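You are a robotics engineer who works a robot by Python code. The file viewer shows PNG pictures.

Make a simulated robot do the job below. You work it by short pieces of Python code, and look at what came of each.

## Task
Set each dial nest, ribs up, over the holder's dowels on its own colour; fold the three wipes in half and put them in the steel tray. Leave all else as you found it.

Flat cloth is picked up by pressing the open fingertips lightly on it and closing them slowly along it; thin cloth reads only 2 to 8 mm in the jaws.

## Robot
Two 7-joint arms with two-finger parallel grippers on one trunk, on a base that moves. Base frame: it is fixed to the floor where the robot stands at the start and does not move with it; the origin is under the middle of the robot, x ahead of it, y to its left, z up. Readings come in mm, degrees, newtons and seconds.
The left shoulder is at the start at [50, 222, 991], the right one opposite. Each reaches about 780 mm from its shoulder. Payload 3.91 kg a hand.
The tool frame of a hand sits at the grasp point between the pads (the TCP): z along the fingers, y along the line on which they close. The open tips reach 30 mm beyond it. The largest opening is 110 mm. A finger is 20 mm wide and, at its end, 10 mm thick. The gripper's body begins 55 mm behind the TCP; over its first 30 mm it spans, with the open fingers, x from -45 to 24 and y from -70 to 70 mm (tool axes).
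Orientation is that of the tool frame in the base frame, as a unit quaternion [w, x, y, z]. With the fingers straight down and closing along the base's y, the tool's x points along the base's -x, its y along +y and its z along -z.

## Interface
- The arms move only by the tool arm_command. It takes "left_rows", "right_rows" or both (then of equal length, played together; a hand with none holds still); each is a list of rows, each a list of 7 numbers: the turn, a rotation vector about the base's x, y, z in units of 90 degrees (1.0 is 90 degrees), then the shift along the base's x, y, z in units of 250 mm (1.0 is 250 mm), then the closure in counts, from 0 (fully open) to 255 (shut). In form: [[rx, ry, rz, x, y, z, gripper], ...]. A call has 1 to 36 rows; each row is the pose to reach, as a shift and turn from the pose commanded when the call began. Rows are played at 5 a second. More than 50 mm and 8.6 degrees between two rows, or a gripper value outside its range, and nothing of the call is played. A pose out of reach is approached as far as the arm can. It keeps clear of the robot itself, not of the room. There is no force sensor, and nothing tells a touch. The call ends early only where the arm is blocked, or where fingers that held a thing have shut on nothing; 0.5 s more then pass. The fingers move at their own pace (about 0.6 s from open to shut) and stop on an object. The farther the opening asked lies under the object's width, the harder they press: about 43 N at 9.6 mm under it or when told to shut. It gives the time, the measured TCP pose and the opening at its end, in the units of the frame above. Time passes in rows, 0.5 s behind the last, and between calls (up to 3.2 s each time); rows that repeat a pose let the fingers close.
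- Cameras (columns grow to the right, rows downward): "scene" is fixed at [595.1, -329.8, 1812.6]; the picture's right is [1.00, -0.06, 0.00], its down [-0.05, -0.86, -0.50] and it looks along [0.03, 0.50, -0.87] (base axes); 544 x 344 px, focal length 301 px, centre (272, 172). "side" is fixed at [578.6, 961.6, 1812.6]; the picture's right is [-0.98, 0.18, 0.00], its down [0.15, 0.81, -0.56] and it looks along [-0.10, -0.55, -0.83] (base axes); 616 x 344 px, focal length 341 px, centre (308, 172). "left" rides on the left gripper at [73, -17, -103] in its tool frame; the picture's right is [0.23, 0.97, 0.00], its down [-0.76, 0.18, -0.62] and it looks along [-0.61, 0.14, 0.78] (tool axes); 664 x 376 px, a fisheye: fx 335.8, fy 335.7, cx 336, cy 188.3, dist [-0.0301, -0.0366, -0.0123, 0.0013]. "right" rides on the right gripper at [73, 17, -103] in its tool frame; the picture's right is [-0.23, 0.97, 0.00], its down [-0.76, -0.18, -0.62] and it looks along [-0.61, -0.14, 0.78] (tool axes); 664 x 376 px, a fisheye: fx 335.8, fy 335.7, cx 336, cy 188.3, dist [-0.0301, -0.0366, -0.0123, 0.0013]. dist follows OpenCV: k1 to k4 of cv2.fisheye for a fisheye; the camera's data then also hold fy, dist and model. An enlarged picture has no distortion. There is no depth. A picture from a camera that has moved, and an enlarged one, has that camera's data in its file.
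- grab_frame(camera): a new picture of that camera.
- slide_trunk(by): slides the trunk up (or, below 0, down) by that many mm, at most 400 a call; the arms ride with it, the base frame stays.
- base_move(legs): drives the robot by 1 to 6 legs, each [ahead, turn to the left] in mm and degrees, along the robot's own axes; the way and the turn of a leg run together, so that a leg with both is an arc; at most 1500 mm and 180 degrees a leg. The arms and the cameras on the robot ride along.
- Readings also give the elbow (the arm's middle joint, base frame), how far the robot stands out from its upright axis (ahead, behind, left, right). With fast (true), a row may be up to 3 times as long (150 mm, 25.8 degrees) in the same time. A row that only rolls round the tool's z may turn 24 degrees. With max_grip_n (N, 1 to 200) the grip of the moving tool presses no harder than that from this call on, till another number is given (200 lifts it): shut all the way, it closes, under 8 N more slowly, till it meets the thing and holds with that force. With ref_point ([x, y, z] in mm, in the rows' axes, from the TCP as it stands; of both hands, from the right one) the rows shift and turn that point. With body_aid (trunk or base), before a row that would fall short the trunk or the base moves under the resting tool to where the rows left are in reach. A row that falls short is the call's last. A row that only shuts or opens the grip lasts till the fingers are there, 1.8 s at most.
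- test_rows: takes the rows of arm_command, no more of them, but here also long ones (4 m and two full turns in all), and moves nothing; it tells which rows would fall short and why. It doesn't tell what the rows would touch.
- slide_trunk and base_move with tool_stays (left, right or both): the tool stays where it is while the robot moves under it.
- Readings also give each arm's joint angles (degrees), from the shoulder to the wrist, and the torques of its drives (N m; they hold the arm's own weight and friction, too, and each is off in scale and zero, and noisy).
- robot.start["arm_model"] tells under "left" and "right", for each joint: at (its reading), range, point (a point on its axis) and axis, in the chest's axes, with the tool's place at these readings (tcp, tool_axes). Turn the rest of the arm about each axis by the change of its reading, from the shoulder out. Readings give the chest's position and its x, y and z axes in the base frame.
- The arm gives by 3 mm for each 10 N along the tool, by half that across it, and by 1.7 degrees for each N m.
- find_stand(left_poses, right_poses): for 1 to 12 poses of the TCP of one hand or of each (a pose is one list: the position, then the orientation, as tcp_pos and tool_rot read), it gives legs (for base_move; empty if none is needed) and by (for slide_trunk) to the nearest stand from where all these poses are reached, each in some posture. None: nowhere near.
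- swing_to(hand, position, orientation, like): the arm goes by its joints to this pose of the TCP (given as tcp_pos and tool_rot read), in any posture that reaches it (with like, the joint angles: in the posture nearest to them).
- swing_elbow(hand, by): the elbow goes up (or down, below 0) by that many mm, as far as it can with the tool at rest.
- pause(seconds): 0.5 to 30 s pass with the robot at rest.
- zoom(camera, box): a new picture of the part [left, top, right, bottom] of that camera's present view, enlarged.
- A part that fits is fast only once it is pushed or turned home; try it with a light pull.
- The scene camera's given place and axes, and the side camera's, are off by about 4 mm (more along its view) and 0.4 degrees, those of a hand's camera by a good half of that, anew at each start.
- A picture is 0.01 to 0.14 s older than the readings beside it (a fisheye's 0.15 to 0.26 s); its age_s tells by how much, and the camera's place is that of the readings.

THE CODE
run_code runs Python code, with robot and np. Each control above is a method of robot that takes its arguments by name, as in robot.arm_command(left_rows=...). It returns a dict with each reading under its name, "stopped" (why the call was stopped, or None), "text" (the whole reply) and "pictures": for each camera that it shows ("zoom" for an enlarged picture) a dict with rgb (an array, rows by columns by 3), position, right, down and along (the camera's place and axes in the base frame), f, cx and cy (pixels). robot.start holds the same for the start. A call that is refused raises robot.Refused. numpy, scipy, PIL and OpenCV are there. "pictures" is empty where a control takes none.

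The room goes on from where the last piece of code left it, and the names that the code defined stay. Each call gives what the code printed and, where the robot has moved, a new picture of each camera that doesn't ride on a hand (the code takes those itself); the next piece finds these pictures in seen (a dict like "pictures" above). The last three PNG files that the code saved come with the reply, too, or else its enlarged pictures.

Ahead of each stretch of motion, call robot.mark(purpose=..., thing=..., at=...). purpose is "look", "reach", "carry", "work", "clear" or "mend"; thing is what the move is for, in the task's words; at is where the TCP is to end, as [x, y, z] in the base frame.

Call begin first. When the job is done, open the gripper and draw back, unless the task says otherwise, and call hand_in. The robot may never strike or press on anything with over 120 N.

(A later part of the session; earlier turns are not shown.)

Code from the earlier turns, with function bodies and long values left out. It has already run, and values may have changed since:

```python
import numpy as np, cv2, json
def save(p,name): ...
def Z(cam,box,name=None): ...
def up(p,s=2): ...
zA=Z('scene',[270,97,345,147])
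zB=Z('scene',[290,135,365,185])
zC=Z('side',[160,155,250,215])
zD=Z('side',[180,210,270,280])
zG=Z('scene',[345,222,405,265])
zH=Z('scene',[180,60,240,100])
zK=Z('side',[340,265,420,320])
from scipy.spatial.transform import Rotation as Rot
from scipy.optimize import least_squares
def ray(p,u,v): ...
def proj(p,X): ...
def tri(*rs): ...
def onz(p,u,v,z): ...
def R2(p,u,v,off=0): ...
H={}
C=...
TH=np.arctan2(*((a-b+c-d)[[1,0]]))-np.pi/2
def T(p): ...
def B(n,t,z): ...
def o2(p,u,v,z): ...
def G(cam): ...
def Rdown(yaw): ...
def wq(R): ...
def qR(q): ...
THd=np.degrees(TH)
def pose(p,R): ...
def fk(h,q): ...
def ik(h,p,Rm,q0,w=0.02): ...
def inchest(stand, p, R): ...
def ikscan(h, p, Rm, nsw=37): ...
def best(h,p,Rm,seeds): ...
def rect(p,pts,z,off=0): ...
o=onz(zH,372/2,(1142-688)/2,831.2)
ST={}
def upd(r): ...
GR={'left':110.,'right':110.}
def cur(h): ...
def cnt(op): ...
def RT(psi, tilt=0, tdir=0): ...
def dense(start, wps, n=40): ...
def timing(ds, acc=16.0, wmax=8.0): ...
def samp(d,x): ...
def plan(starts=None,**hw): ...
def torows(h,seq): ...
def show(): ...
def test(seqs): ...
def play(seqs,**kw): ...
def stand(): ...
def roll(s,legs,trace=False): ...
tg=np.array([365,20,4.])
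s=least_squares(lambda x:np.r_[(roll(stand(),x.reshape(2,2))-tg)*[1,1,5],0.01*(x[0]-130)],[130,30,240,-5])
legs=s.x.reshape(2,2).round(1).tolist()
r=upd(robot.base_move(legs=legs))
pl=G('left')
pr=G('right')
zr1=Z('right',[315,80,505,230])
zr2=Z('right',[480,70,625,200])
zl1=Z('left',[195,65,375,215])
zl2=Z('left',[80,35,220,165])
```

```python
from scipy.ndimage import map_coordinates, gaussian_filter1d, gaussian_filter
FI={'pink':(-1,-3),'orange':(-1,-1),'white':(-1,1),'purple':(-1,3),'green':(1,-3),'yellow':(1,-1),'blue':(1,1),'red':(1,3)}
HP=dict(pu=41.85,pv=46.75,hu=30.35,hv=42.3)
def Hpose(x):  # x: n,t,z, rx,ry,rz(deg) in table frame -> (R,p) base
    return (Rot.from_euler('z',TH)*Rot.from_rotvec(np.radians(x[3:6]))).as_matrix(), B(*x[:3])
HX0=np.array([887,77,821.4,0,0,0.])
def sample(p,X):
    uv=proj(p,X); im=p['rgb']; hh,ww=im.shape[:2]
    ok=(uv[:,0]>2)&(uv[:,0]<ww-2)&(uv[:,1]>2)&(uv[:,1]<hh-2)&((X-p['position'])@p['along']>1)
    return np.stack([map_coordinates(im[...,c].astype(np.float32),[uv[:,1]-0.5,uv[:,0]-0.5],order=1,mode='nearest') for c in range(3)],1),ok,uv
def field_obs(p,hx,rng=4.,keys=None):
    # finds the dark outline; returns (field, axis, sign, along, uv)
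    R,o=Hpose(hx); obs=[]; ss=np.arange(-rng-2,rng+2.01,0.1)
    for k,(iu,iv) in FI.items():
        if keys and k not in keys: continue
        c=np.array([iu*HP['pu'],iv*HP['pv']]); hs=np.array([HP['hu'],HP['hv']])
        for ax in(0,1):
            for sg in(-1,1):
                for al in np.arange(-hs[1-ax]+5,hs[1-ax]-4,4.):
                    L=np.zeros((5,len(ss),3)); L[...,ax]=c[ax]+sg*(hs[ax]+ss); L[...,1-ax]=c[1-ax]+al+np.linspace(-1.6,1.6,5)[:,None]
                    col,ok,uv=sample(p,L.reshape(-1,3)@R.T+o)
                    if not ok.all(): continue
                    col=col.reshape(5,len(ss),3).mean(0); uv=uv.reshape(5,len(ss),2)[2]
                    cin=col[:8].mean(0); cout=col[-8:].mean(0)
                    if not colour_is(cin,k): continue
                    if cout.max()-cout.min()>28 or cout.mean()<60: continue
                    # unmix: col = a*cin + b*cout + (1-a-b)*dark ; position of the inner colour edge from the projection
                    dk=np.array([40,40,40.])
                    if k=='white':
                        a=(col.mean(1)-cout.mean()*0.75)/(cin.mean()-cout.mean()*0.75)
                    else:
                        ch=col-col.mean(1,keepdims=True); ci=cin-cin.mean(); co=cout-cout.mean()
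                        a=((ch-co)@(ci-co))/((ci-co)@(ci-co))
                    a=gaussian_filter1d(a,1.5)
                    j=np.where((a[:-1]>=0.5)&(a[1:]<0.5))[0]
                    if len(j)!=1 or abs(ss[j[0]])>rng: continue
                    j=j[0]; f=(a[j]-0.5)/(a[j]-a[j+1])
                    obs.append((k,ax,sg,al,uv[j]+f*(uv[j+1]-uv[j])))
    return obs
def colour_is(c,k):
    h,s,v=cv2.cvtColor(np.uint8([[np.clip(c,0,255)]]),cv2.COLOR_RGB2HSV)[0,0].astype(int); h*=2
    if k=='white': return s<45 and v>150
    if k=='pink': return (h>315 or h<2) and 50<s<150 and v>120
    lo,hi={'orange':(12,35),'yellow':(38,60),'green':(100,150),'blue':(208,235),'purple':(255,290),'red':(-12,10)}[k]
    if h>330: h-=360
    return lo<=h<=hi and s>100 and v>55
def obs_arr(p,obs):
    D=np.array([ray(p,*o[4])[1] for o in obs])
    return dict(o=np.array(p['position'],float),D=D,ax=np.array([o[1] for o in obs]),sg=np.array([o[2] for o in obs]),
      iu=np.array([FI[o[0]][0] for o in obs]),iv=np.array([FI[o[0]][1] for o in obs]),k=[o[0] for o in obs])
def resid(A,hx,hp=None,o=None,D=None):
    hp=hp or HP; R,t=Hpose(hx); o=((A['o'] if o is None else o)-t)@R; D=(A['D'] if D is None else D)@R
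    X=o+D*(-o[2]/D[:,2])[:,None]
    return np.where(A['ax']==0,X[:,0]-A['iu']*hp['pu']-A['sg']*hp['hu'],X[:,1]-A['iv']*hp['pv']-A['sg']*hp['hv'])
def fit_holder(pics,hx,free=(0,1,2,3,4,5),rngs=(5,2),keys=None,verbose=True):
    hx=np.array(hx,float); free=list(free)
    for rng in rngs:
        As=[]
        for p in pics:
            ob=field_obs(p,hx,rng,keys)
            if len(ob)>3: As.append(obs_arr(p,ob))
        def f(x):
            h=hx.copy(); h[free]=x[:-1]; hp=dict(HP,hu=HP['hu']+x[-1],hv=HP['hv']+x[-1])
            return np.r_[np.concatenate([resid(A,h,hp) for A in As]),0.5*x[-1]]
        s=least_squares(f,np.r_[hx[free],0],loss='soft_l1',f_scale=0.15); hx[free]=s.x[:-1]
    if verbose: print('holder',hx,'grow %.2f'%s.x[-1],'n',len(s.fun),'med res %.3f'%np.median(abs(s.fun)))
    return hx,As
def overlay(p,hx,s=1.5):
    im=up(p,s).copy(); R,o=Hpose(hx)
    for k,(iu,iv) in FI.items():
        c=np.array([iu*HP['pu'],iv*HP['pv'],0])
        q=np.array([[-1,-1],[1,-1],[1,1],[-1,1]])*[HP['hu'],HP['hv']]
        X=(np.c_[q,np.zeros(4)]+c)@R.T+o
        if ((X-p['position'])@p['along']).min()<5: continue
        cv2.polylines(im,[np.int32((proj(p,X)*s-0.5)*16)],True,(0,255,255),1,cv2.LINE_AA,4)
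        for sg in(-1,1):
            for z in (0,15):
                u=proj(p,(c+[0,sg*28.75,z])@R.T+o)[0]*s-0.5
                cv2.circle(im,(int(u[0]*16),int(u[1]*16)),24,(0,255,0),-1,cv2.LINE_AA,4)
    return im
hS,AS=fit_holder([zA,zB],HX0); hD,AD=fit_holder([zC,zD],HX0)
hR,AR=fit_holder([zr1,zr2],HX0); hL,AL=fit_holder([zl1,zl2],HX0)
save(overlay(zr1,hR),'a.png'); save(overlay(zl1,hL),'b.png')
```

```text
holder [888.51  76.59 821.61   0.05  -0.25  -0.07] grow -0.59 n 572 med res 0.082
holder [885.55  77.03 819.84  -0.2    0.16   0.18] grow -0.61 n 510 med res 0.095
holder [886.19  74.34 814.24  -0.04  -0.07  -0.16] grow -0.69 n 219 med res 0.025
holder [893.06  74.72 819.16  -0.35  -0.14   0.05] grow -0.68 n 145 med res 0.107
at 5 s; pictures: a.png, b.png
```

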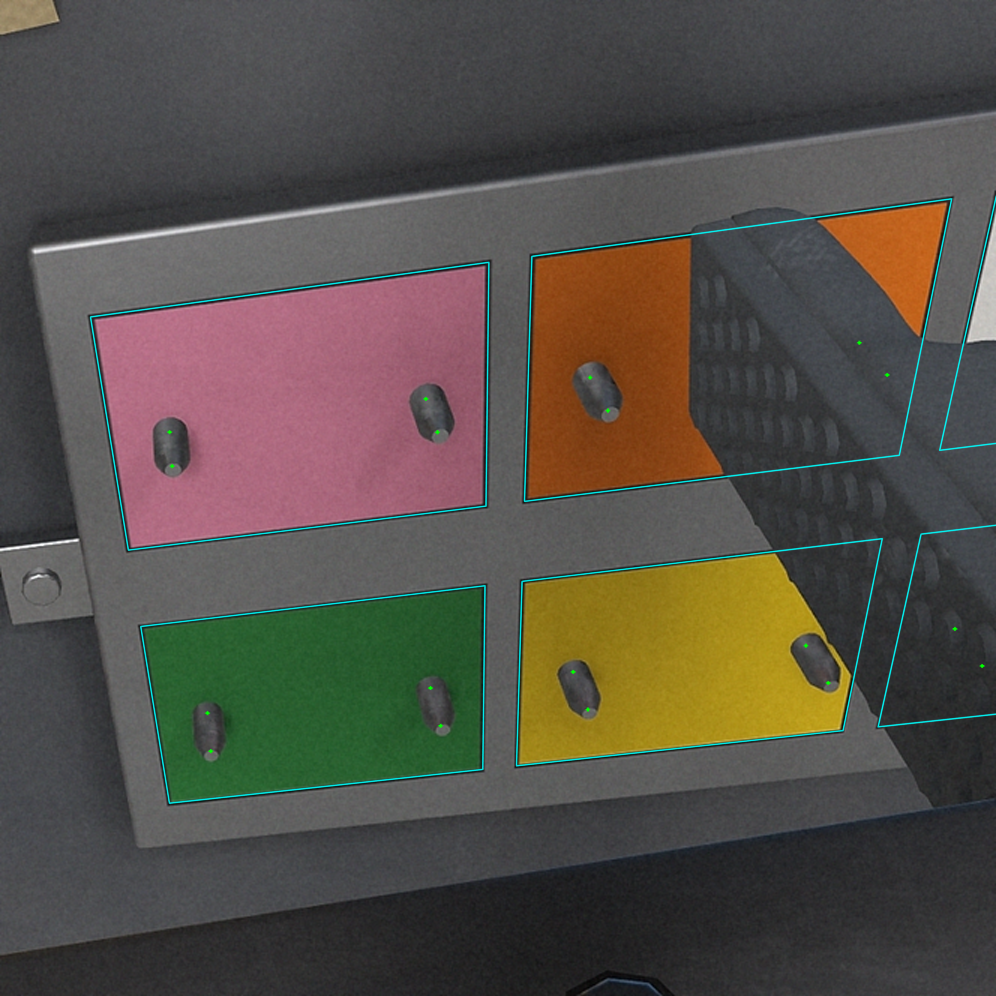

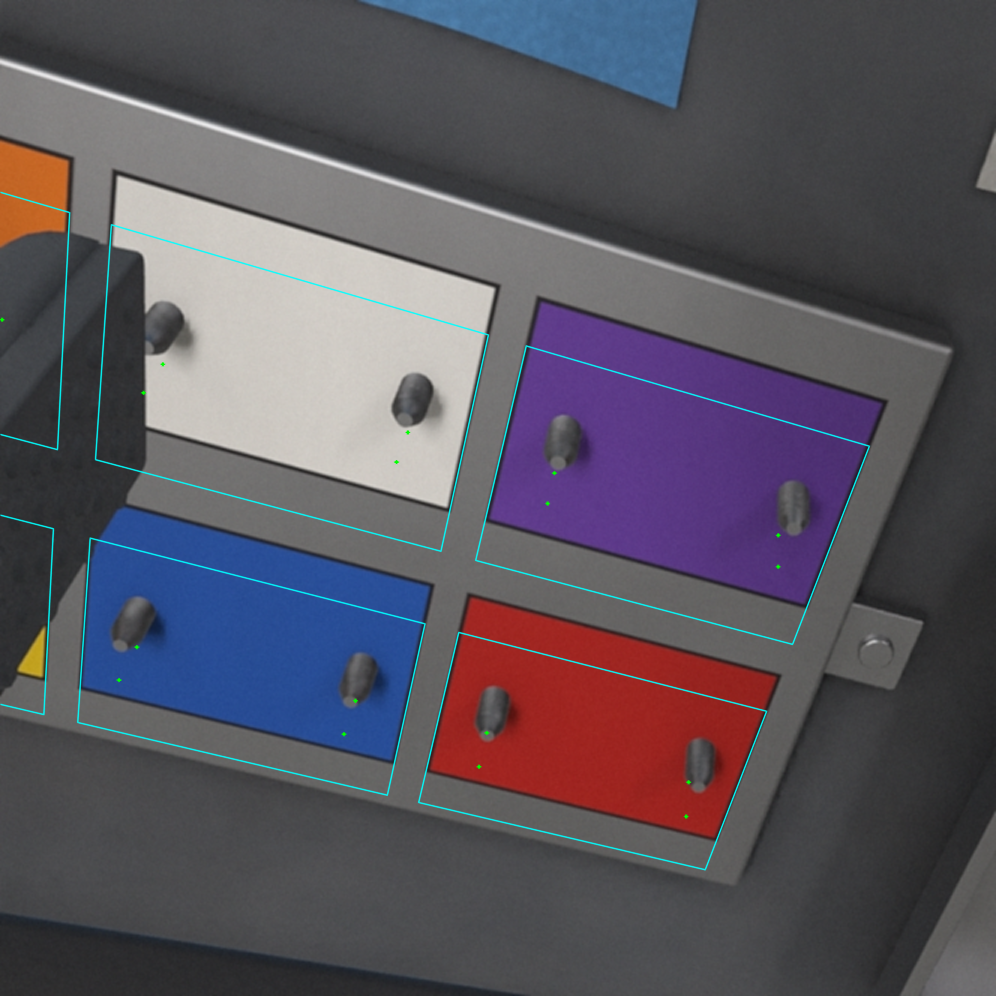

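```python
HP.update(hu=29.7,hv=41.65)
hL,AL=fit_holder([zl1,zl2],[880,76,821,0,0,0],rngs=(5,2,2))
hR,AR=fit_holder([zr1,zr2],hR,rngs=(2,))
hS,AS=fit_holder([zA,zB],hS,rngs=(2,)); hD,AD=fit_holder([zC,zD],hD,rngs=(2,))
def f(x):
    hp=dict(pu=x[0],pv=46.75,hu=x[1],hv=x[2]); out=[]
    for i,As in enumerate([AS,AD,AR,AL]):
        out+= [resid(A,x[3+6*i:9+6*i],hp) for A in As]
    return np.concatenate(out)
s=least_squares(f,np.r_[41.85,29.7,41.65,hS,hD,hR,hL],loss='soft_l1',f_scale=0.1)
print(s.x[:3]); print(s.x[3:].reshape(4,6)); print(np.median(abs(s.fun)))
zt1=Z('side',[205,115,245,155]); zt2=Z('side',[260,160,305,205]); 
zt3=Z('scene',[245,60,290,105])
save(np.vstack([up(zt1),up(zt2)]),'a.png'); save(up(zt3),'b.png')
```

```text
holder [880.93  74.64 819.01  -0.33  -0.24   0.05] grow 0.07 n 441 med res 0.081
holder [886.25  74.32 814.21  -0.19  -0.21  -0.23] grow -0.04 n 403 med res 0.056
holder [888.52  76.59 821.61   0.06  -0.26  -0.07] grow 0.06 n 571 med res 0.080
holder [885.55  77.02 819.82  -0.2    0.16   0.18] grow 0.04 n 511 med res 0.096
[41.8  29.77 41.6 ]
[[888.28  76.31 822.09   0.06  -0.28  -0.07]
 [885.54  77.3  820.25  -0.19   0.16   0.18]
 [886.28  74.33 814.18  -0.18  -0.18  -0.22]
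 [880.82  74.71 819.16  -0.33  -0.27   0.05]]
0.07735351791122014
at 5 s; pictures: a.png, b.png
```

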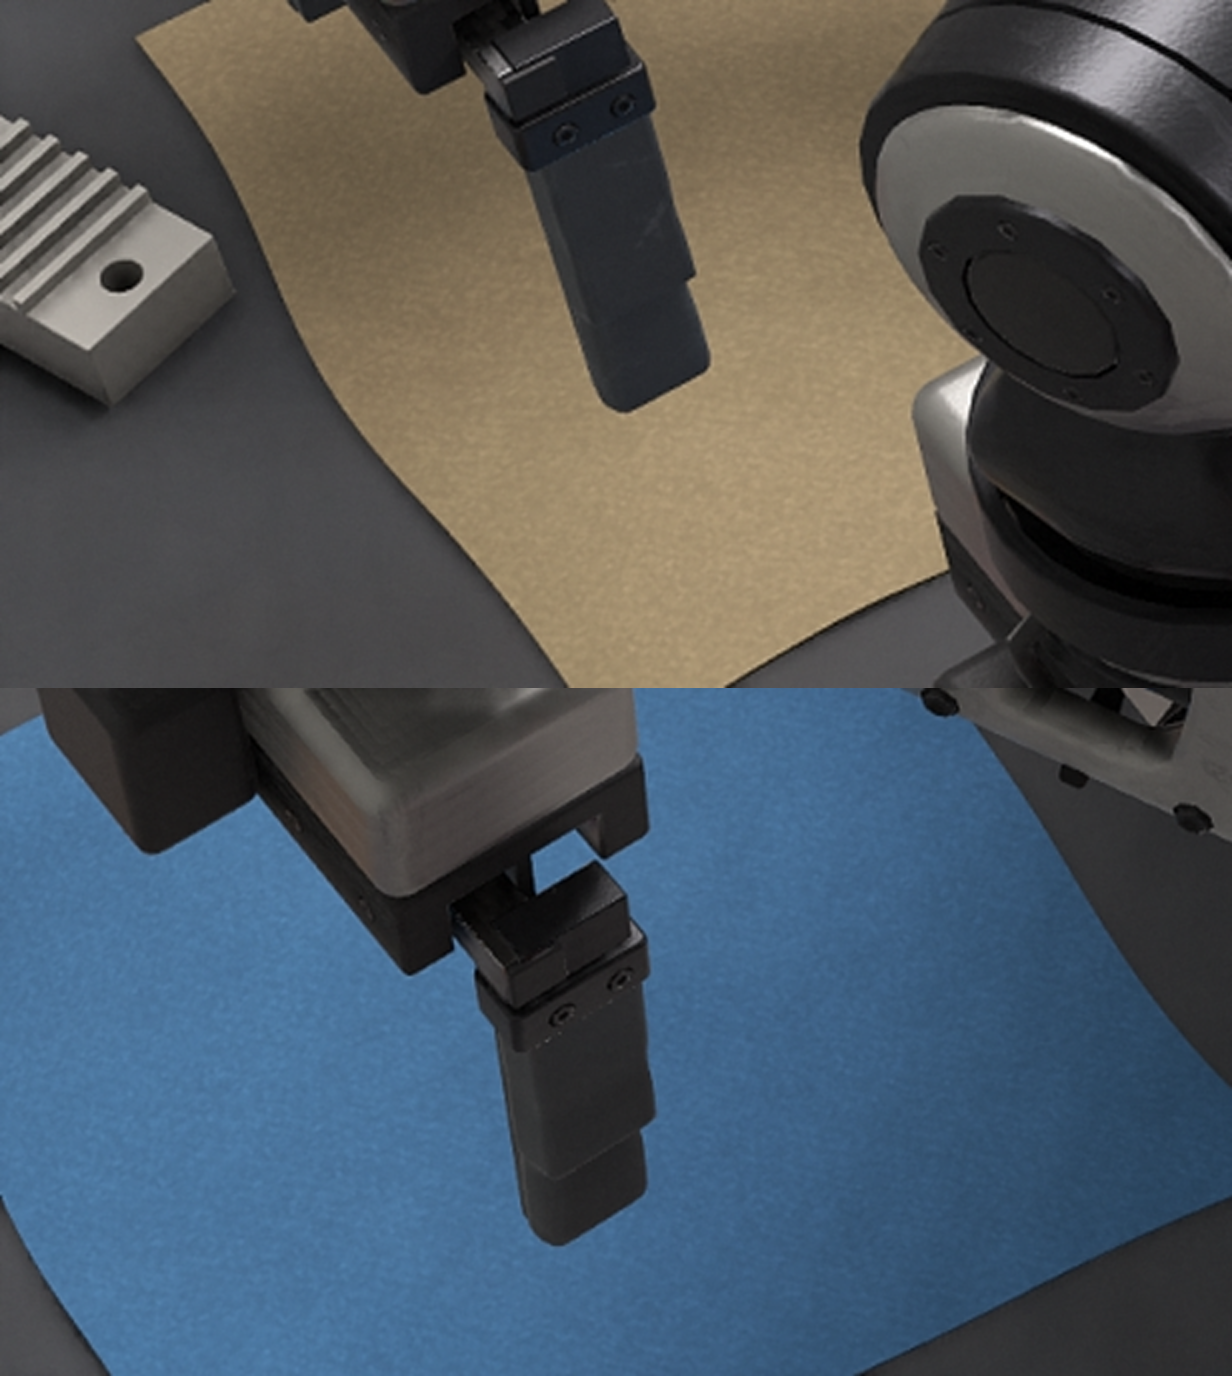

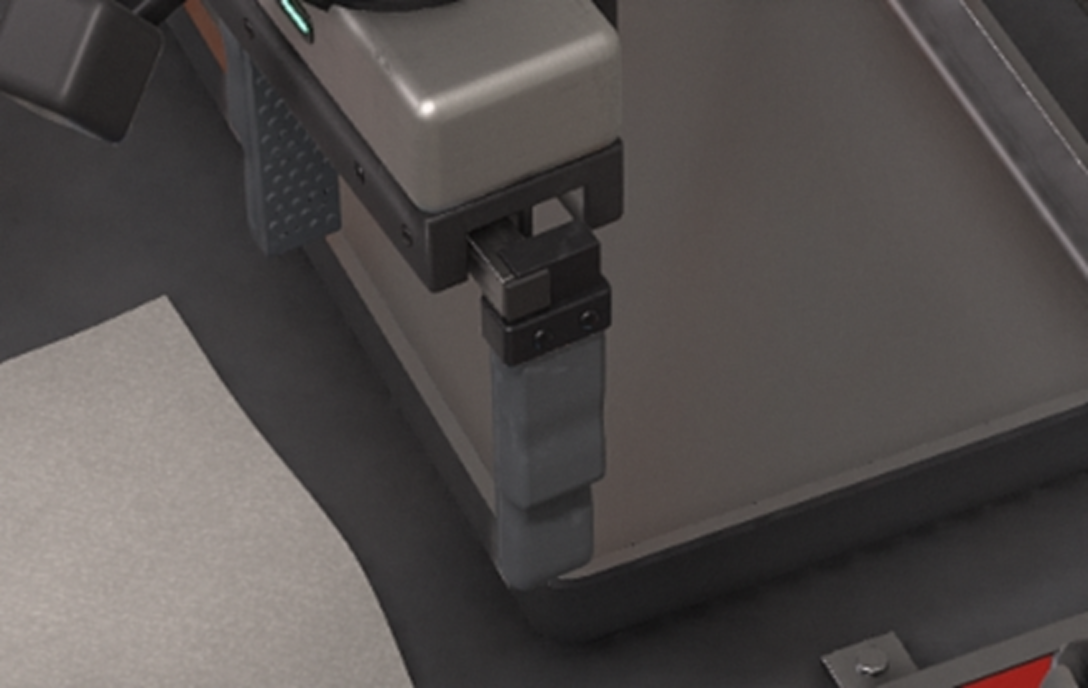

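```python
def toolpts(h,L): p,R=cur(h); return R.apply(np.array(L,float))+p
def mark_tool(h,z,s=2,op=None):
    op=ST[h+'_opening'] if op is None else op
    im=up(z,s).copy()
    for sy in(-1,1):
        y=sy*op/2
        for L in ([[10,y,-30],[10,y,30],[-10,y,30],[-10,y,-30]],[[10,y,30],[10,y+sy*10,30],[10,y+sy*10,10]]):
            X=toolpts(h,L)
            if ((X-z['position'])@z['along']).min()<5: continue
            cv2.polylines(im,[np.int32((proj(z,X)*s-0.5)*16)],False,(0,255,0),1,cv2.LINE_AA,4)
    return im
def gam(a,g=0.55): return np.uint8(255*(a/255.)**g)
fr1=Z('right',[170,130,260,220]); fr2=Z('right',[440,80,530,170]); fl1=Z('left',[145,75,235,165]); fl2=Z('left',[425,130,515,220])
save(gam(np.hstack([mark_tool('right',fr1,1),mark_tool('right',fr2,1)])),'a.png'); save(gam(np.hstack([mark_tool('left',fl1,1),mark_tool('left',fl2,1)])),'b.png')
```

```text
at 5 s; pictures: a.png, b.png
```

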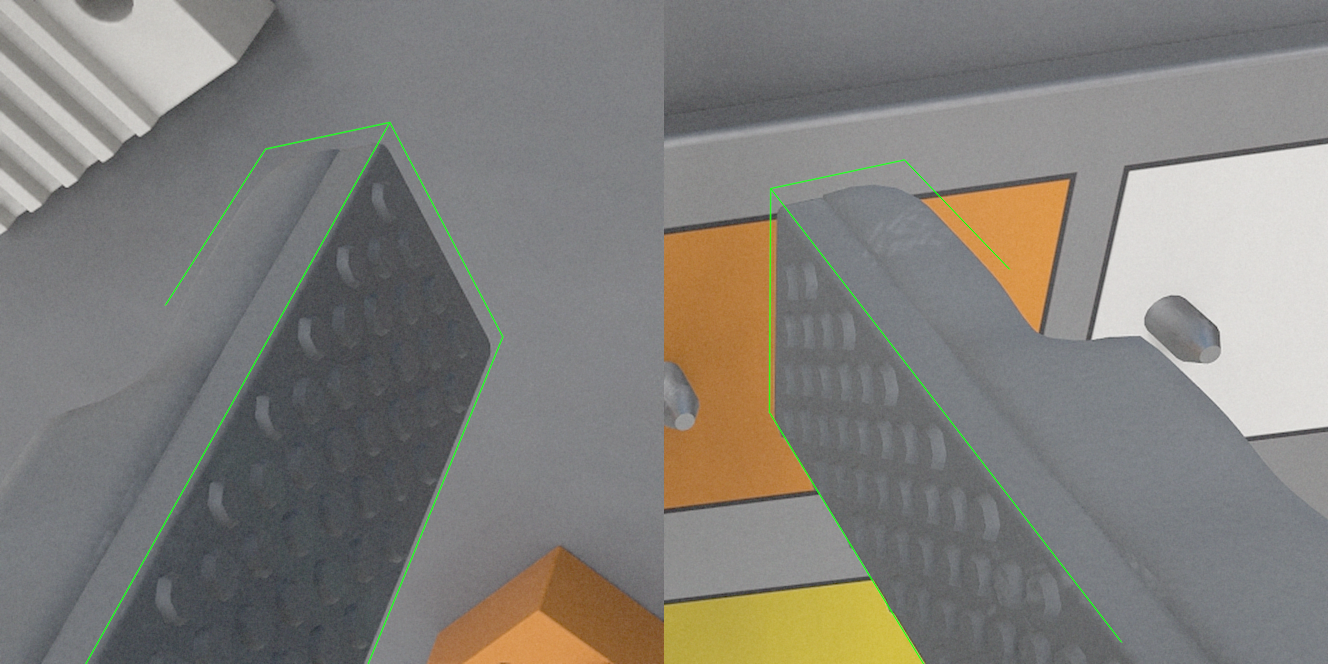

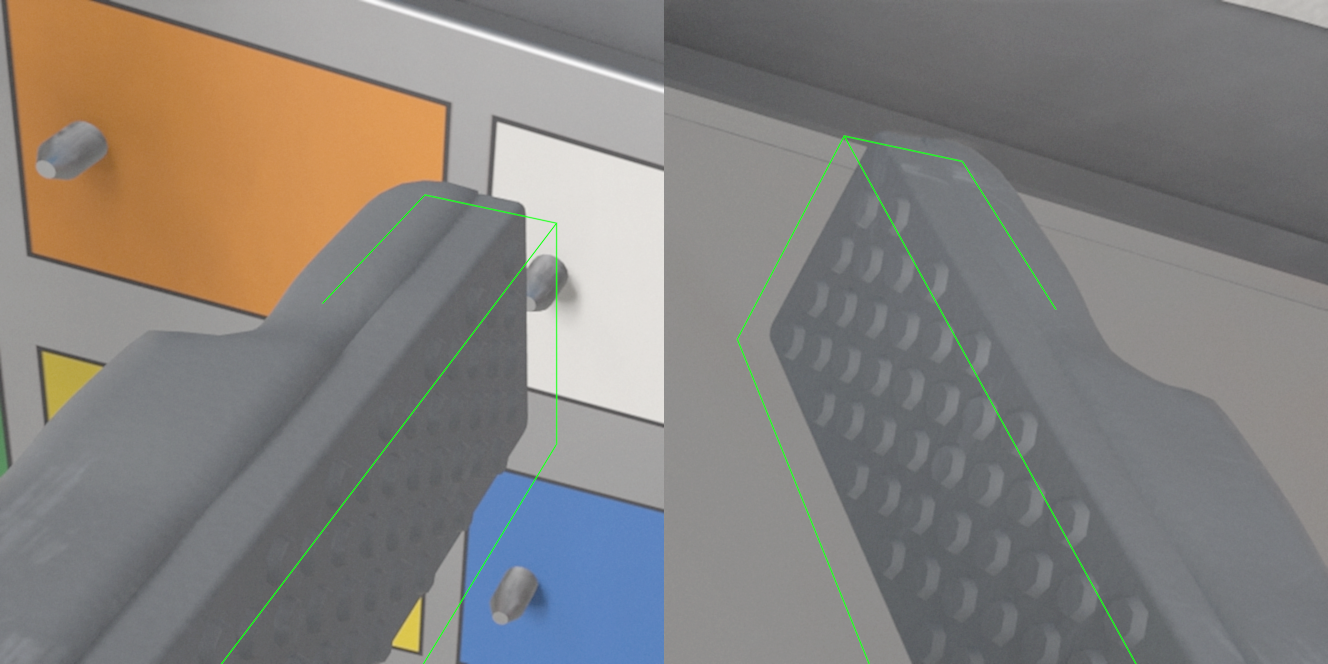

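```python
MT={'left':np.zeros(6),'right':np.zeros(6)}   # mount correction: shift (tool axes), turn (tool axes, deg)
def tag(z,h):
    z=dict(z); z['tcp']=cur(h); z['hand']=h; return z
def cor(z,m=None):
    m=MT[z['hand']] if m is None else m
    p,R=z['tcp']; Q=Rot.from_rotvec(R.apply(np.radians(m[3:])))
    y=dict(z); y['position']=z['position']+R.apply(m[:3])
    for k in('right','down','along'): y[k]=Q.apply(z[k])
    return y
fr1,fr2,zr1,zr2=[tag(z,'right') for z in (fr1,fr2,zr1,zr2)]; fl1,fl2,zl1,zl2=[tag(z,'left') for z in (fl1,fl2,zl1,zl2)]
FP={'right':[(fr1,(10,-55,30),(383,142)),(fr1,(-10,-55,30),(493,346)),(fr2,(10,55,30),(777-664,203)),(fr2,(-10,55,30),(776-664,425))],
    'left':[(fl1,(10,-55,30),(524,207)),(fl1,(-10,-55,30),(527,428)),(fl2,(10,55,30),(869-664,140)),(fl2,(-10,55,30),(768-664,333))]}
VIEWS={'right':[],'left':[]}
def addview(h,pics,As,grp):
    VIEWS[h].append(dict(tcp=pics[0]['tcp'],As=As,grp=grp))
# raw (uncorrected) observations
addview('right',[zr1],AR,0); addview('left',[zl1],AL,0)
def vres(v,m,hx,hp=None):
    p,R=v['tcp']; Q=Rot.from_rotvec(R.apply(np.radians(m[3:])))
    return np.concatenate([resid(A,hx,hp,A['o']+R.apply(m[:3]),Q.apply(A['D'])) for A in v['As']])
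def fres(h,m):
    out=[]
    for z,L,uv in FP[h]:
        p,R=z['tcp']; out+=list((proj(cor(z,m),R.apply(L)+p)[0]-uv)/4.)
    return np.array(out)
for h,h0 in(('right',hR),('left',hL)):
    def f(x):
        m=x[:6]; hx=x[6:]
        return np.r_[fres(h,m),m[:3]/3,m[3:]/0.25,hx[3:5]/0.15,vres(VIEWS[h][0],m,hx).clip(-1,1)/0.5]
    s=least_squares(f,np.r_[np.zeros(6),h0]); MT[h]=s.x[:6]
    print(h,s.x[:6],s.x[6:],fres(h,s.x[:6])*4)
```

```text
right [-0.03 -0.37  1.68 -0.13  0.1  -0.12] [885.35  75.07 812.42  -0.07  -0.06  -0.11] [-1.05 -5.01  2.95  6.64 -0.42 -2.08 -1.53  0.82]
left [-3.77  0.11  4.95 -0.21  0.13 -0.14] [883.86  76.95 813.27  -0.11  -0.1    0.2 ] [  2.17  -3.89   1.1    7.49   4.29 -10.39  -8.16   8.02]
at 5 s; pictures: none, as the robot has not moved
```

```python
save(np.vstack([mark_tool('right',zt1),mark_tool('left',zt2)]),'a.png'); save(mark_tool('left',zt3),'b.png')
zf1=Z('scene',[40,230,130,290]); zf2=Z('side',[440,170,520,230])
im=np.zeros((1376,1232,3),np.uint8); im[:688,:1088]=up(zf1); im[688:]=up(zf2); save(im,'c.png')
```

```text
at 5 s; pictures: a.png, b.png, c.png
```

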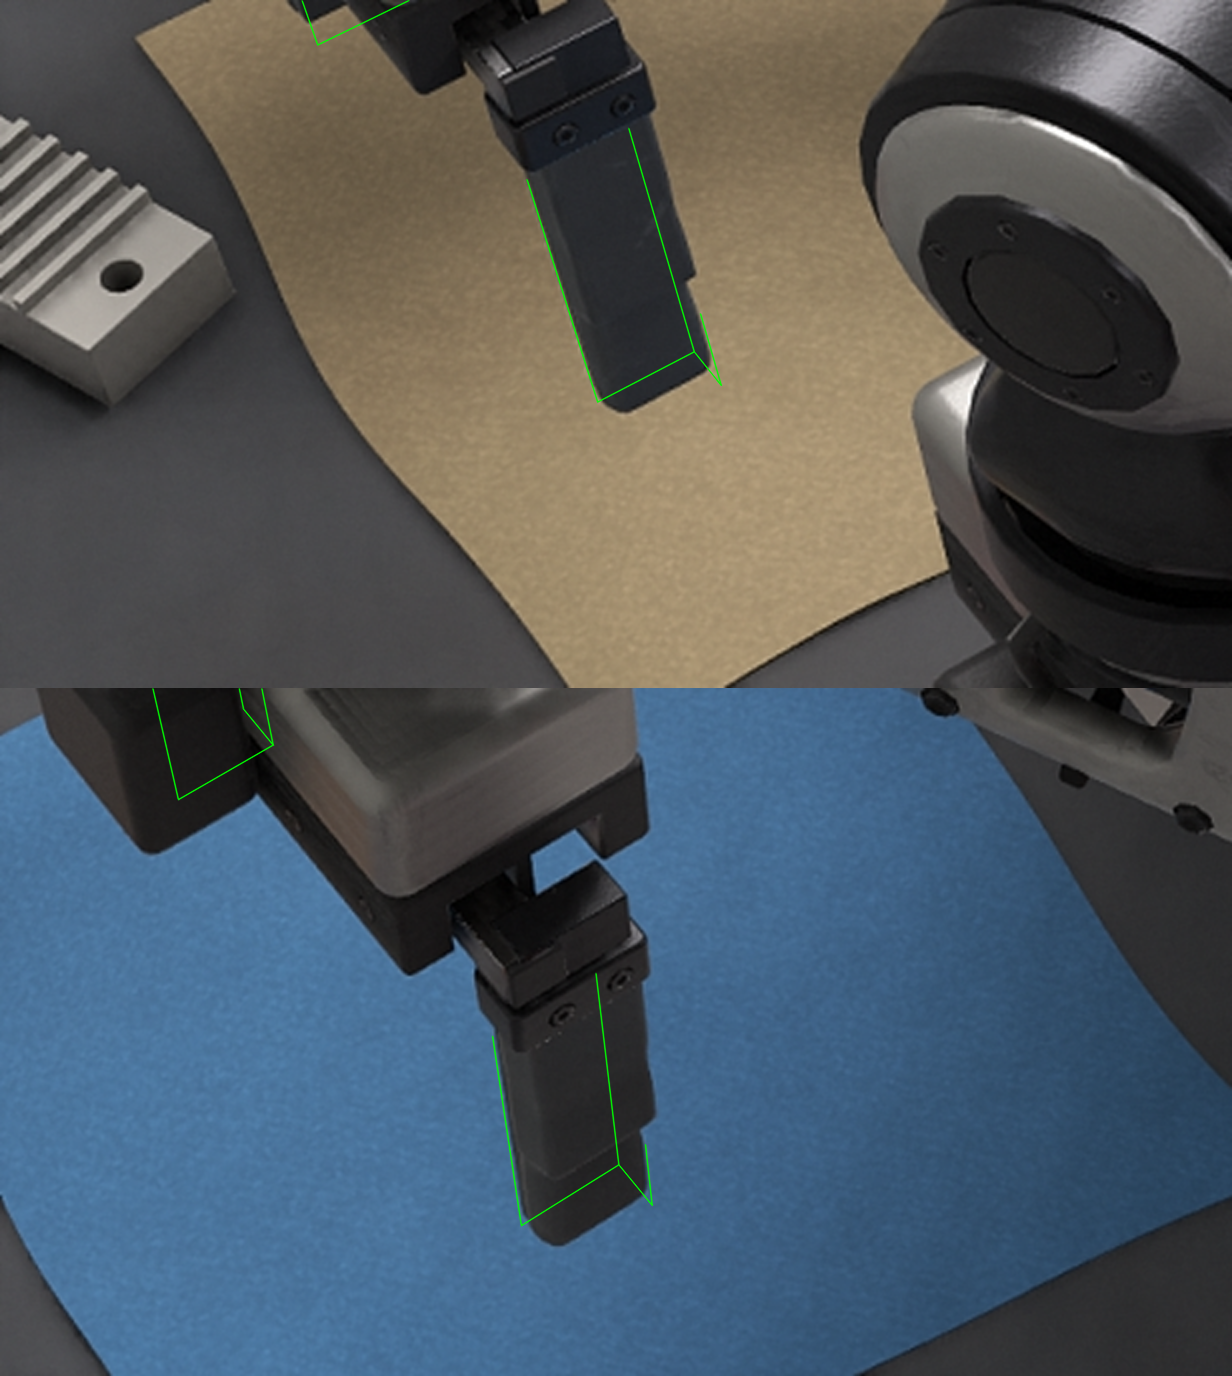

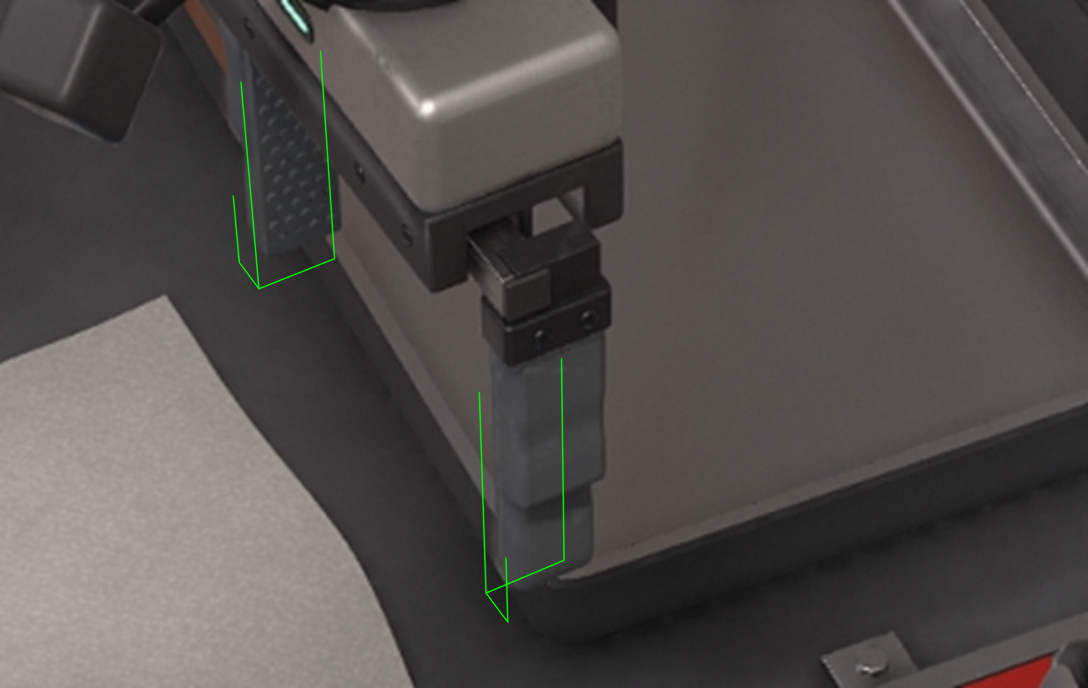

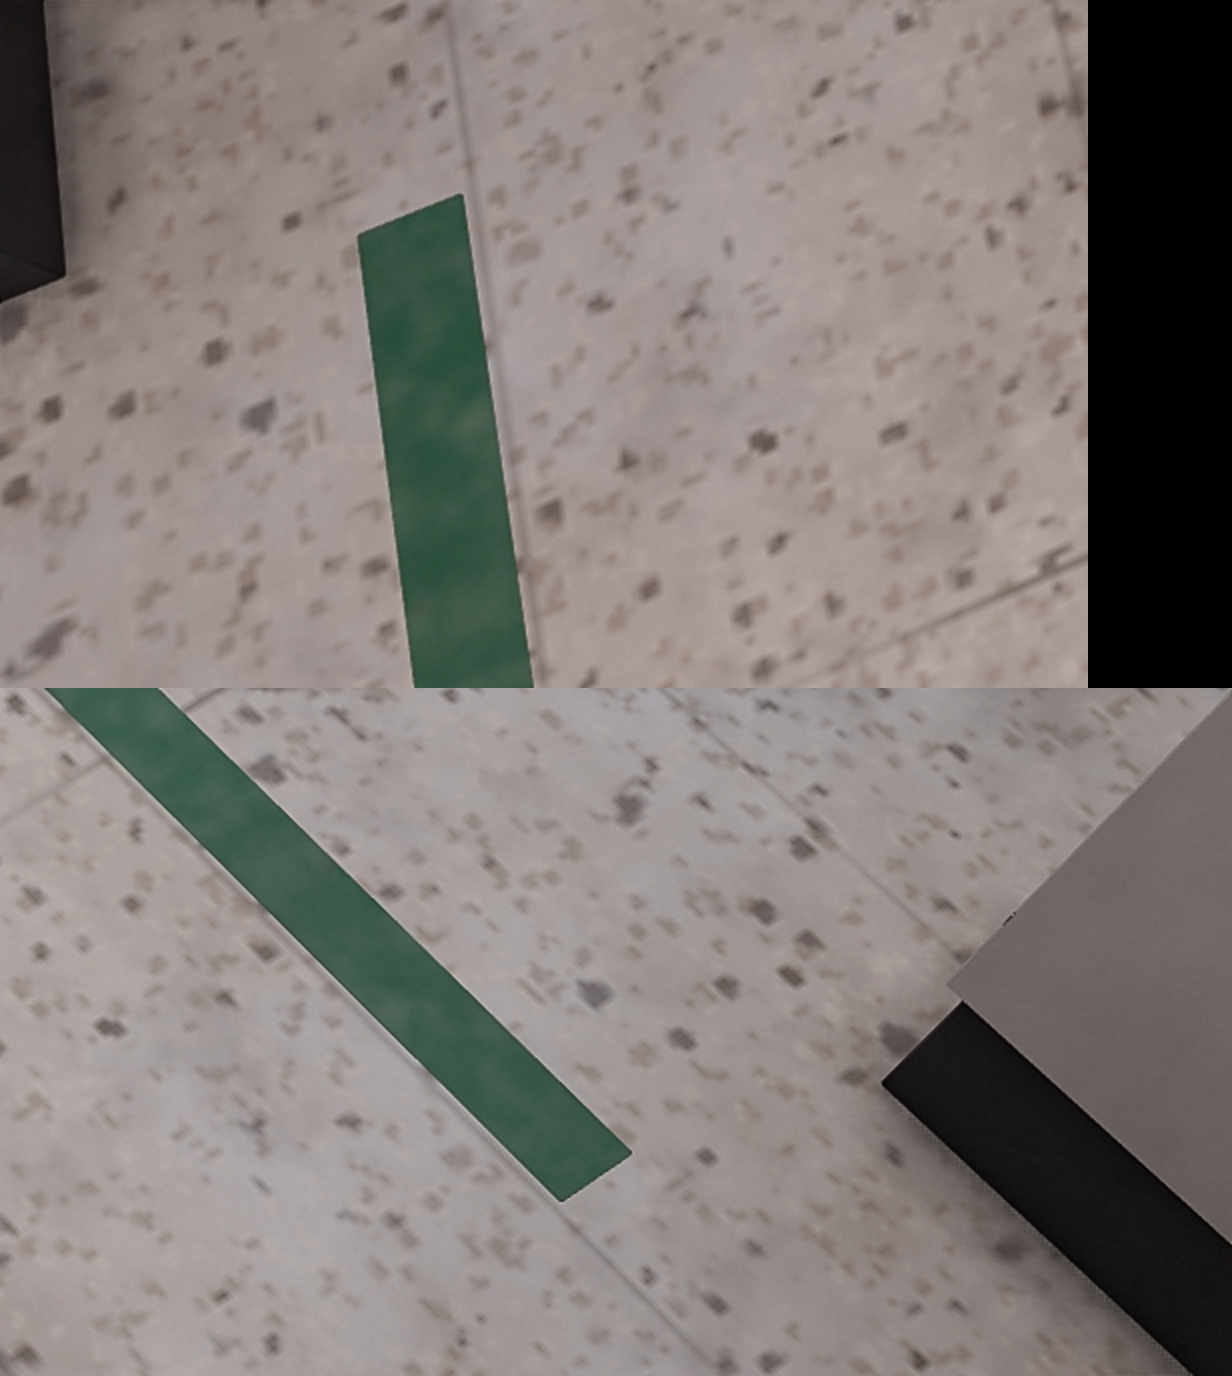

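```python
FX={'scene':np.zeros(6),'side':np.zeros(6)}
def corf(z,cam,m=None):
    m=FX[cam] if m is None else m
    Q=Rot.from_rotvec(np.radians(m[3:])); y=dict(z); y['position']=z['position']+m[:3]
    for k in('right','down','along'): y[k]=Q.apply(z[k])
    return y
def cray(r,m): return r[0]+m[:3], Rot.from_rotvec(np.radians(m[3:])).apply(r[1])
def pres(r,X): return np.cross(X-r[0],r[1])
tipobs=[('scene',R2(zt3,267,254),toolpts('left',[10,55,30]),0.7),('scene',R2(zt3,340,229),toolpts('left',[-10,55,30]),0.7),
        ('side',R2(zt2,526,1226,688),toolpts('left',[-10,55,30]),1.2),('side',R2(zt1,598,398),toolpts('right',[-10,55,30]),1.2)]
tape=[(R2(zf1,358,236),R2(zf2,632,1153,688)),(R2(zf1,463,194),R2(zf2,562,1201,688))]
holes=[pr_ for k,v in H.items() for pr_ in v]
def hp_s(sc): return dict(pu=41.8*sc,pv=46.75*sc,hu=29.77*sc,hv=41.6*sc)
def f(x,ret=False):
    ms,md,mr,ml=x[:6],x[6:12],x[12:18],x[18:24]; hx=np.r_[x[24:27],0,0,x[27]]; sc=x[28]; zn=x[29]; hp=hp_s(sc)
    out=[ms[:3]/5,ms[3:]/0.4,md[:3]/5,md[3:]/0.4,mr[:3]/3,mr[3:]/0.25,ml[:3]/3,ml[3:]/0.25,fres('right',mr),fres('left',ml)]
    for m,As in((ms,AS),(md,AD)):
        Q=Rot.from_rotvec(np.radians(m[3:]))
        out+=[resid(A,hx,hp,A['o']+m[:3],Q.apply(A['D']))/0.8 for A in As]
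    dr=np.r_[x[30:33],x[36:39]]; dl=np.r_[x[33:36],x[39:42]]
    out+=[vres(VIEWS['right'][0],mr,hx+dr,hp)/0.8,vres(VIEWS['left'][0],ml,hx+dl,hp)/0.8,x[30:36]/0.7,x[36:42]/0.1]
    M={'scene':ms,'side':md}
    for c,r,X,sg in tipobs: out.append(pres(cray(r,M[c]),X)/sg)
    for a,b in tape:
        X,e=tri(cray(a,ms),cray(b,md)); out.append([e[0]/0.7,(X[2]-0.5)/1.5])
    for a,b in holes:
        X,e=tri(cray(a,ms),cray(b,md)); out.append([e[0]/0.3,(X[2]-zn)/0.4])
    return np.concatenate([np.ravel(o) for o in out])
x0=np.r_[np.zeros(12),MT['right'],MT['left'],885,76,815,0,1,823,np.zeros(12)]
s=least_squares(f,x0,loss='soft_l1',f_scale=1.5,x_scale='jac'); x=s.x
print(x[:24].reshape(4,6)); print('holder',x[24:28],'scale %.4f'%x[28],'nest top',x[29],x[30:])
FX['scene'],FX['side'],MT['right'],MT['left']=x[:24].reshape(4,6); HX=np.r_[x[24:27],0,0,x[27]]; HP=hp_s(x[28]); print(HP)
N1={}
for k,v in H.items():
    a,b=[tri(cray(p_,FX['scene']),cray(q_,FX['side']))[0] for p_,q_ in v]
    N1[k]=(T((a+b)/2),(np.degrees(np.arctan2(*(a-b)[[1,0]])-TH)%180)); print(k,N1[k],np.linalg.norm(a-b).round(2))
for k,v in C.items():
    X,e=tri(cray(v[0],FX['scene']),cray(v[1],FX['side'])); print(k,T(X),round(e[0],1))
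```

```text
[[ 1.89 -2.05 -1.87 -0.21  0.2   0.1 ]
 [ 0.78 -3.63  0.06  0.33 -0.03 -0.15]
 [ 0.08 -0.61  1.54 -0.16  0.09 -0.21]
 [-3.73  0.35  5.03 -0.2   0.07  0.01]]
holder [885.94  75.41 811.76   0.04] scale 1.0047 nest top 819.7863033104762 [ 0.07  0.64 -0.44 -0.99  0.67  0.06 -0.03 -0.04 -0.05 -0.09 -0.1   0.01]
{'pu': np.float64(41.99618383354938), 'pv': np.float64(46.969416129627604), 'hu': np.float64(29.909722313989597), 'hv': np.float64(41.79524515491996)}
orange (array([ 978.55, -242.07,  819.63]), np.float64(31.684973633520165)) 57.76
blue (array([1006.61, -347.14,  819.85]), np.float64(86.59740655193056)) 57.92
white (array([ 808.37, -296.22,  819.93]), np.float64(114.5922492043665)) 58.03
red (array([ 558.57, -431.67,  819.77]), np.float64(87.09815966791477)) 57.71
yellow (array([ 666.28, -417.09,  819.65]), np.float64(75.12794708600089)) 58.04
green (array([ 769.04, -441.02,  819.89]), np.float64(34.123739930695045)) 58.01
purple (array([ 881.31, -409.49,  819.64]), np.float64(171.8488245846332)) 57.72
pink (array([588.45, 562.2 , 819.89]), np.float64(15.921118831651768)) 58.03
purple_fl [813.56 258.32 811.49] 0.3
purple_fr [874.28 258.57 811.8 ] 0.1
red_fl [897.33 258.48 811.34] 0.1
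red_fr [958.58 258.4  811.45] 0.3
pink_nl [ 813.36 -107.94  811.86] 0.3
pink_nr [ 874.25 -107.69  812.06] 0.0
green_nl [ 897.26 -107.98  811.74] 0.3
green_nr [ 958.55 -107.8   811.98] 0.0
pink_fl [813.5  -23.07 811.83] 0.2
dowel pink n top [843.78 -94.01 827.62] 0.3
dowel pink f top [843.88 -36.43 827.28] 0.2
dowel red f top [927.43 244.69 828.02] 0.3
tan corner [ 763.46 -353.98  800.93] 0.9
tan c2 [ 755.67 -107.24  799.89] 0.8
tan c3 [ 513.16 -360.08  802.16] 0.0
blue c [753.34 -55.56 800.62] 0.0
blue c2 [765.95 192.98 802.15] 0.4
table c [1074.41 -511.    797.96] 0.3
at 5 s; pictures: none, as the robot has not moved
```

```python
def NP(k,z): c,a=N1[k]; return B(c[0],c[1],z)
def lerp(a,b,s): return np.array(a)+s*(np.array(b)-np.array(a))
pL,_=cur('left'); pR,_=cur('right')
aP=N1['pink'][1]+180; aY=N1['yellow'][1]-180
sq=plan(left=[dict(p=lerp(pL,NP('pink',930),0.5),R=RT(100),g=90),dict(p=NP('pink',930),R=RT(aP-8),g=72,b=40),dict(p=NP('pink',880),R=RT(aP),g=70)],
        right=[dict(p=lerp(pR,NP('yellow',930),0.5),R=RT(-48),g=90),dict(p=NP('yellow',930),R=RT(aY+5),g=72,b=40),dict(p=NP('yellow',880),R=RT(aY),g=70)])
print(len(sq['left'])); print(np.array(torows('left',sq['left']))[-8:]); test(sq)
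```

```text
27
[[ 0.    0.    1.63 -0.8   0.9  -0.47 70.98]
 [ 0.    0.    1.72 -0.85  0.96 -0.5  74.72]
 [ 0.    0.    1.81 -0.89  1.01 -0.52 78.47]
 [ 0.    0.    1.9  -0.94  1.06 -0.55 82.21]
 [ 0.    0.    1.98 -0.97  1.09 -0.59 85.95]
 [-0.   -0.   -1.94 -1.    1.13 -0.66 89.58]
 [-0.   -0.   -1.89 -1.01  1.14 -0.76 91.96]
 [-0.   -0.   -1.88 -1.01  1.14 -0.79 92.73]]
left hand would fall short: row 25, 26, 27 (row 25: joint 7 at its end (1 is at the shoulder); short by 12.0 mm and 176.0 degrees; another posture of the arm reaches the last pose; with body_aid the robot looks for a place from which the rows are in reach)
at 5 s; pictures: scene, side
```

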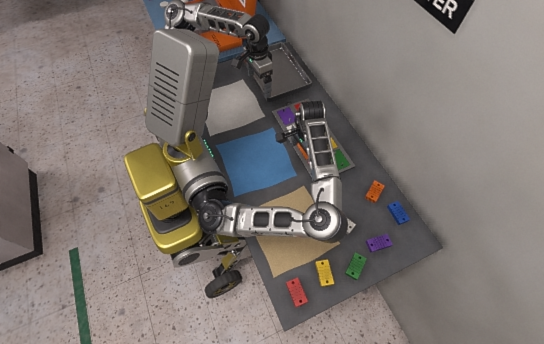

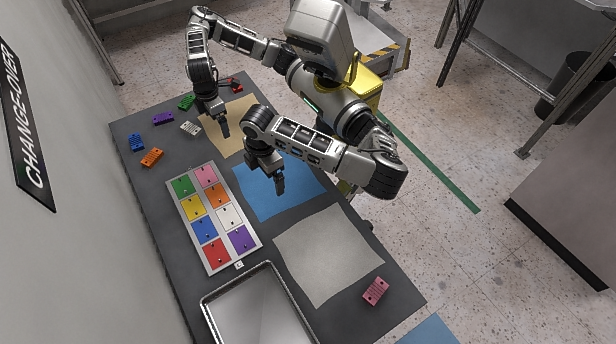

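```python
def torows(h,seq):
    p0,R0=cur(h); out=[]; prev=np.zeros(3)
    for p,R,g in seq:
        rv=(R*R0.inv()).as_rotvec(); a=np.linalg.norm(rv)
        if a>1e-6:
            alt=rv*(a-2*np.pi)/a
            if np.linalg.norm(alt-prev)<np.linalg.norm(rv-prev): rv=alt
        prev=rv; out.append([float(x) for x in np.r_[rv/(np.pi/2),(p-p0)/250,cnt(g)]])
    return out
test(sq)
```

```text
every row is in reach
at 5 s; pictures: scene, side
```

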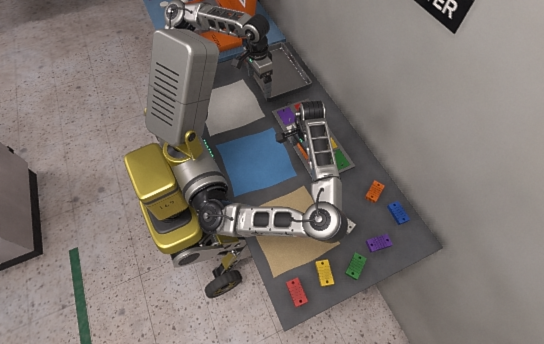

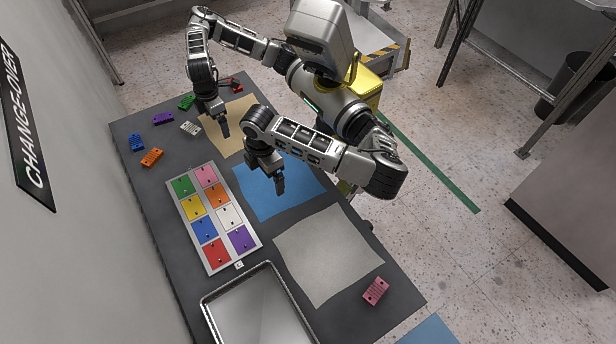

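```python
def MK(purpose,thing,at): robot.mark(purpose=purpose,thing=thing,at=[round(float(v),1) for v in at])
MK('reach','pink dial nest (left hand) and yellow dial nest (right hand)',NP('pink',880))
r=play(sq); show()
def HZ(h,box): return tag(Z(h,box),h)
def boxaround(h,X,half):
    p=G(h); u,v=proj(p,X)[0]; return [int(max(0,u-half)),int(max(0,v-half)),int(min(664,u+half)),int(min(376,v+half))]
nl=HZ('left',boxaround('left',NP('pink',820),85)); nr=HZ('right',boxaround('right',NP('yellow',820),85))
def nest_lines(R,p,top=0):
    out=[]
    q=np.array([[-1,-1,0],[1,-1,0],[1,1,0],[-1,1,0],[-1,-1,0]])*[37.65,19.65,0]; out.append(R.apply(q)+p)
    a=np.linspace(0,2*np.pi,40)
    for s in(-1,1): out.append(R.apply(np.c_[s*29+4.8*np.cos(a),4.8*np.sin(a),0*a])+p)
    return out
def draw(z,lines,s=1,col=(0,255,0),im=None):
    im=up(z,s).copy() if im is None else im
    for X in lines: cv2.polylines(im,[np.int32((proj(z,X)*s-0.5)*16)],False,col,1,cv2.LINE_AA,4)
    return im
def NR(k): return Rot.from_euler('z',THd+N1[k][1],degrees=True)
save(np.hstack([draw(cor(nl),nest_lines(NR('pink'),NP('pink',819.8))),draw(cor(nr),nest_lines(NR('yellow'),NP('yellow',819.8)))]),'a.png')
```

```text
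left T [589.09 562.2  879.6 ] psi -164.3 z [  -0.2     0.01 -100.  ] op 71.1 q [ 113.  107. -102.  109.  -93.  102.   14.] elb [ 308.  533. 1012.]
right T [ 666.16 -417.03  879.5 ] psi -104.9 z [   0.54    0.27 -100.  ] op 71.1 q [ 117.  107. -106.  120.  -91.  103.  -56.] elb [ 393. -489. 1005.]
stand [ 358.92   19.07 1041.2 ] 4.7 t 10.7
at 11 s; pictures: scene, side, a.png
```

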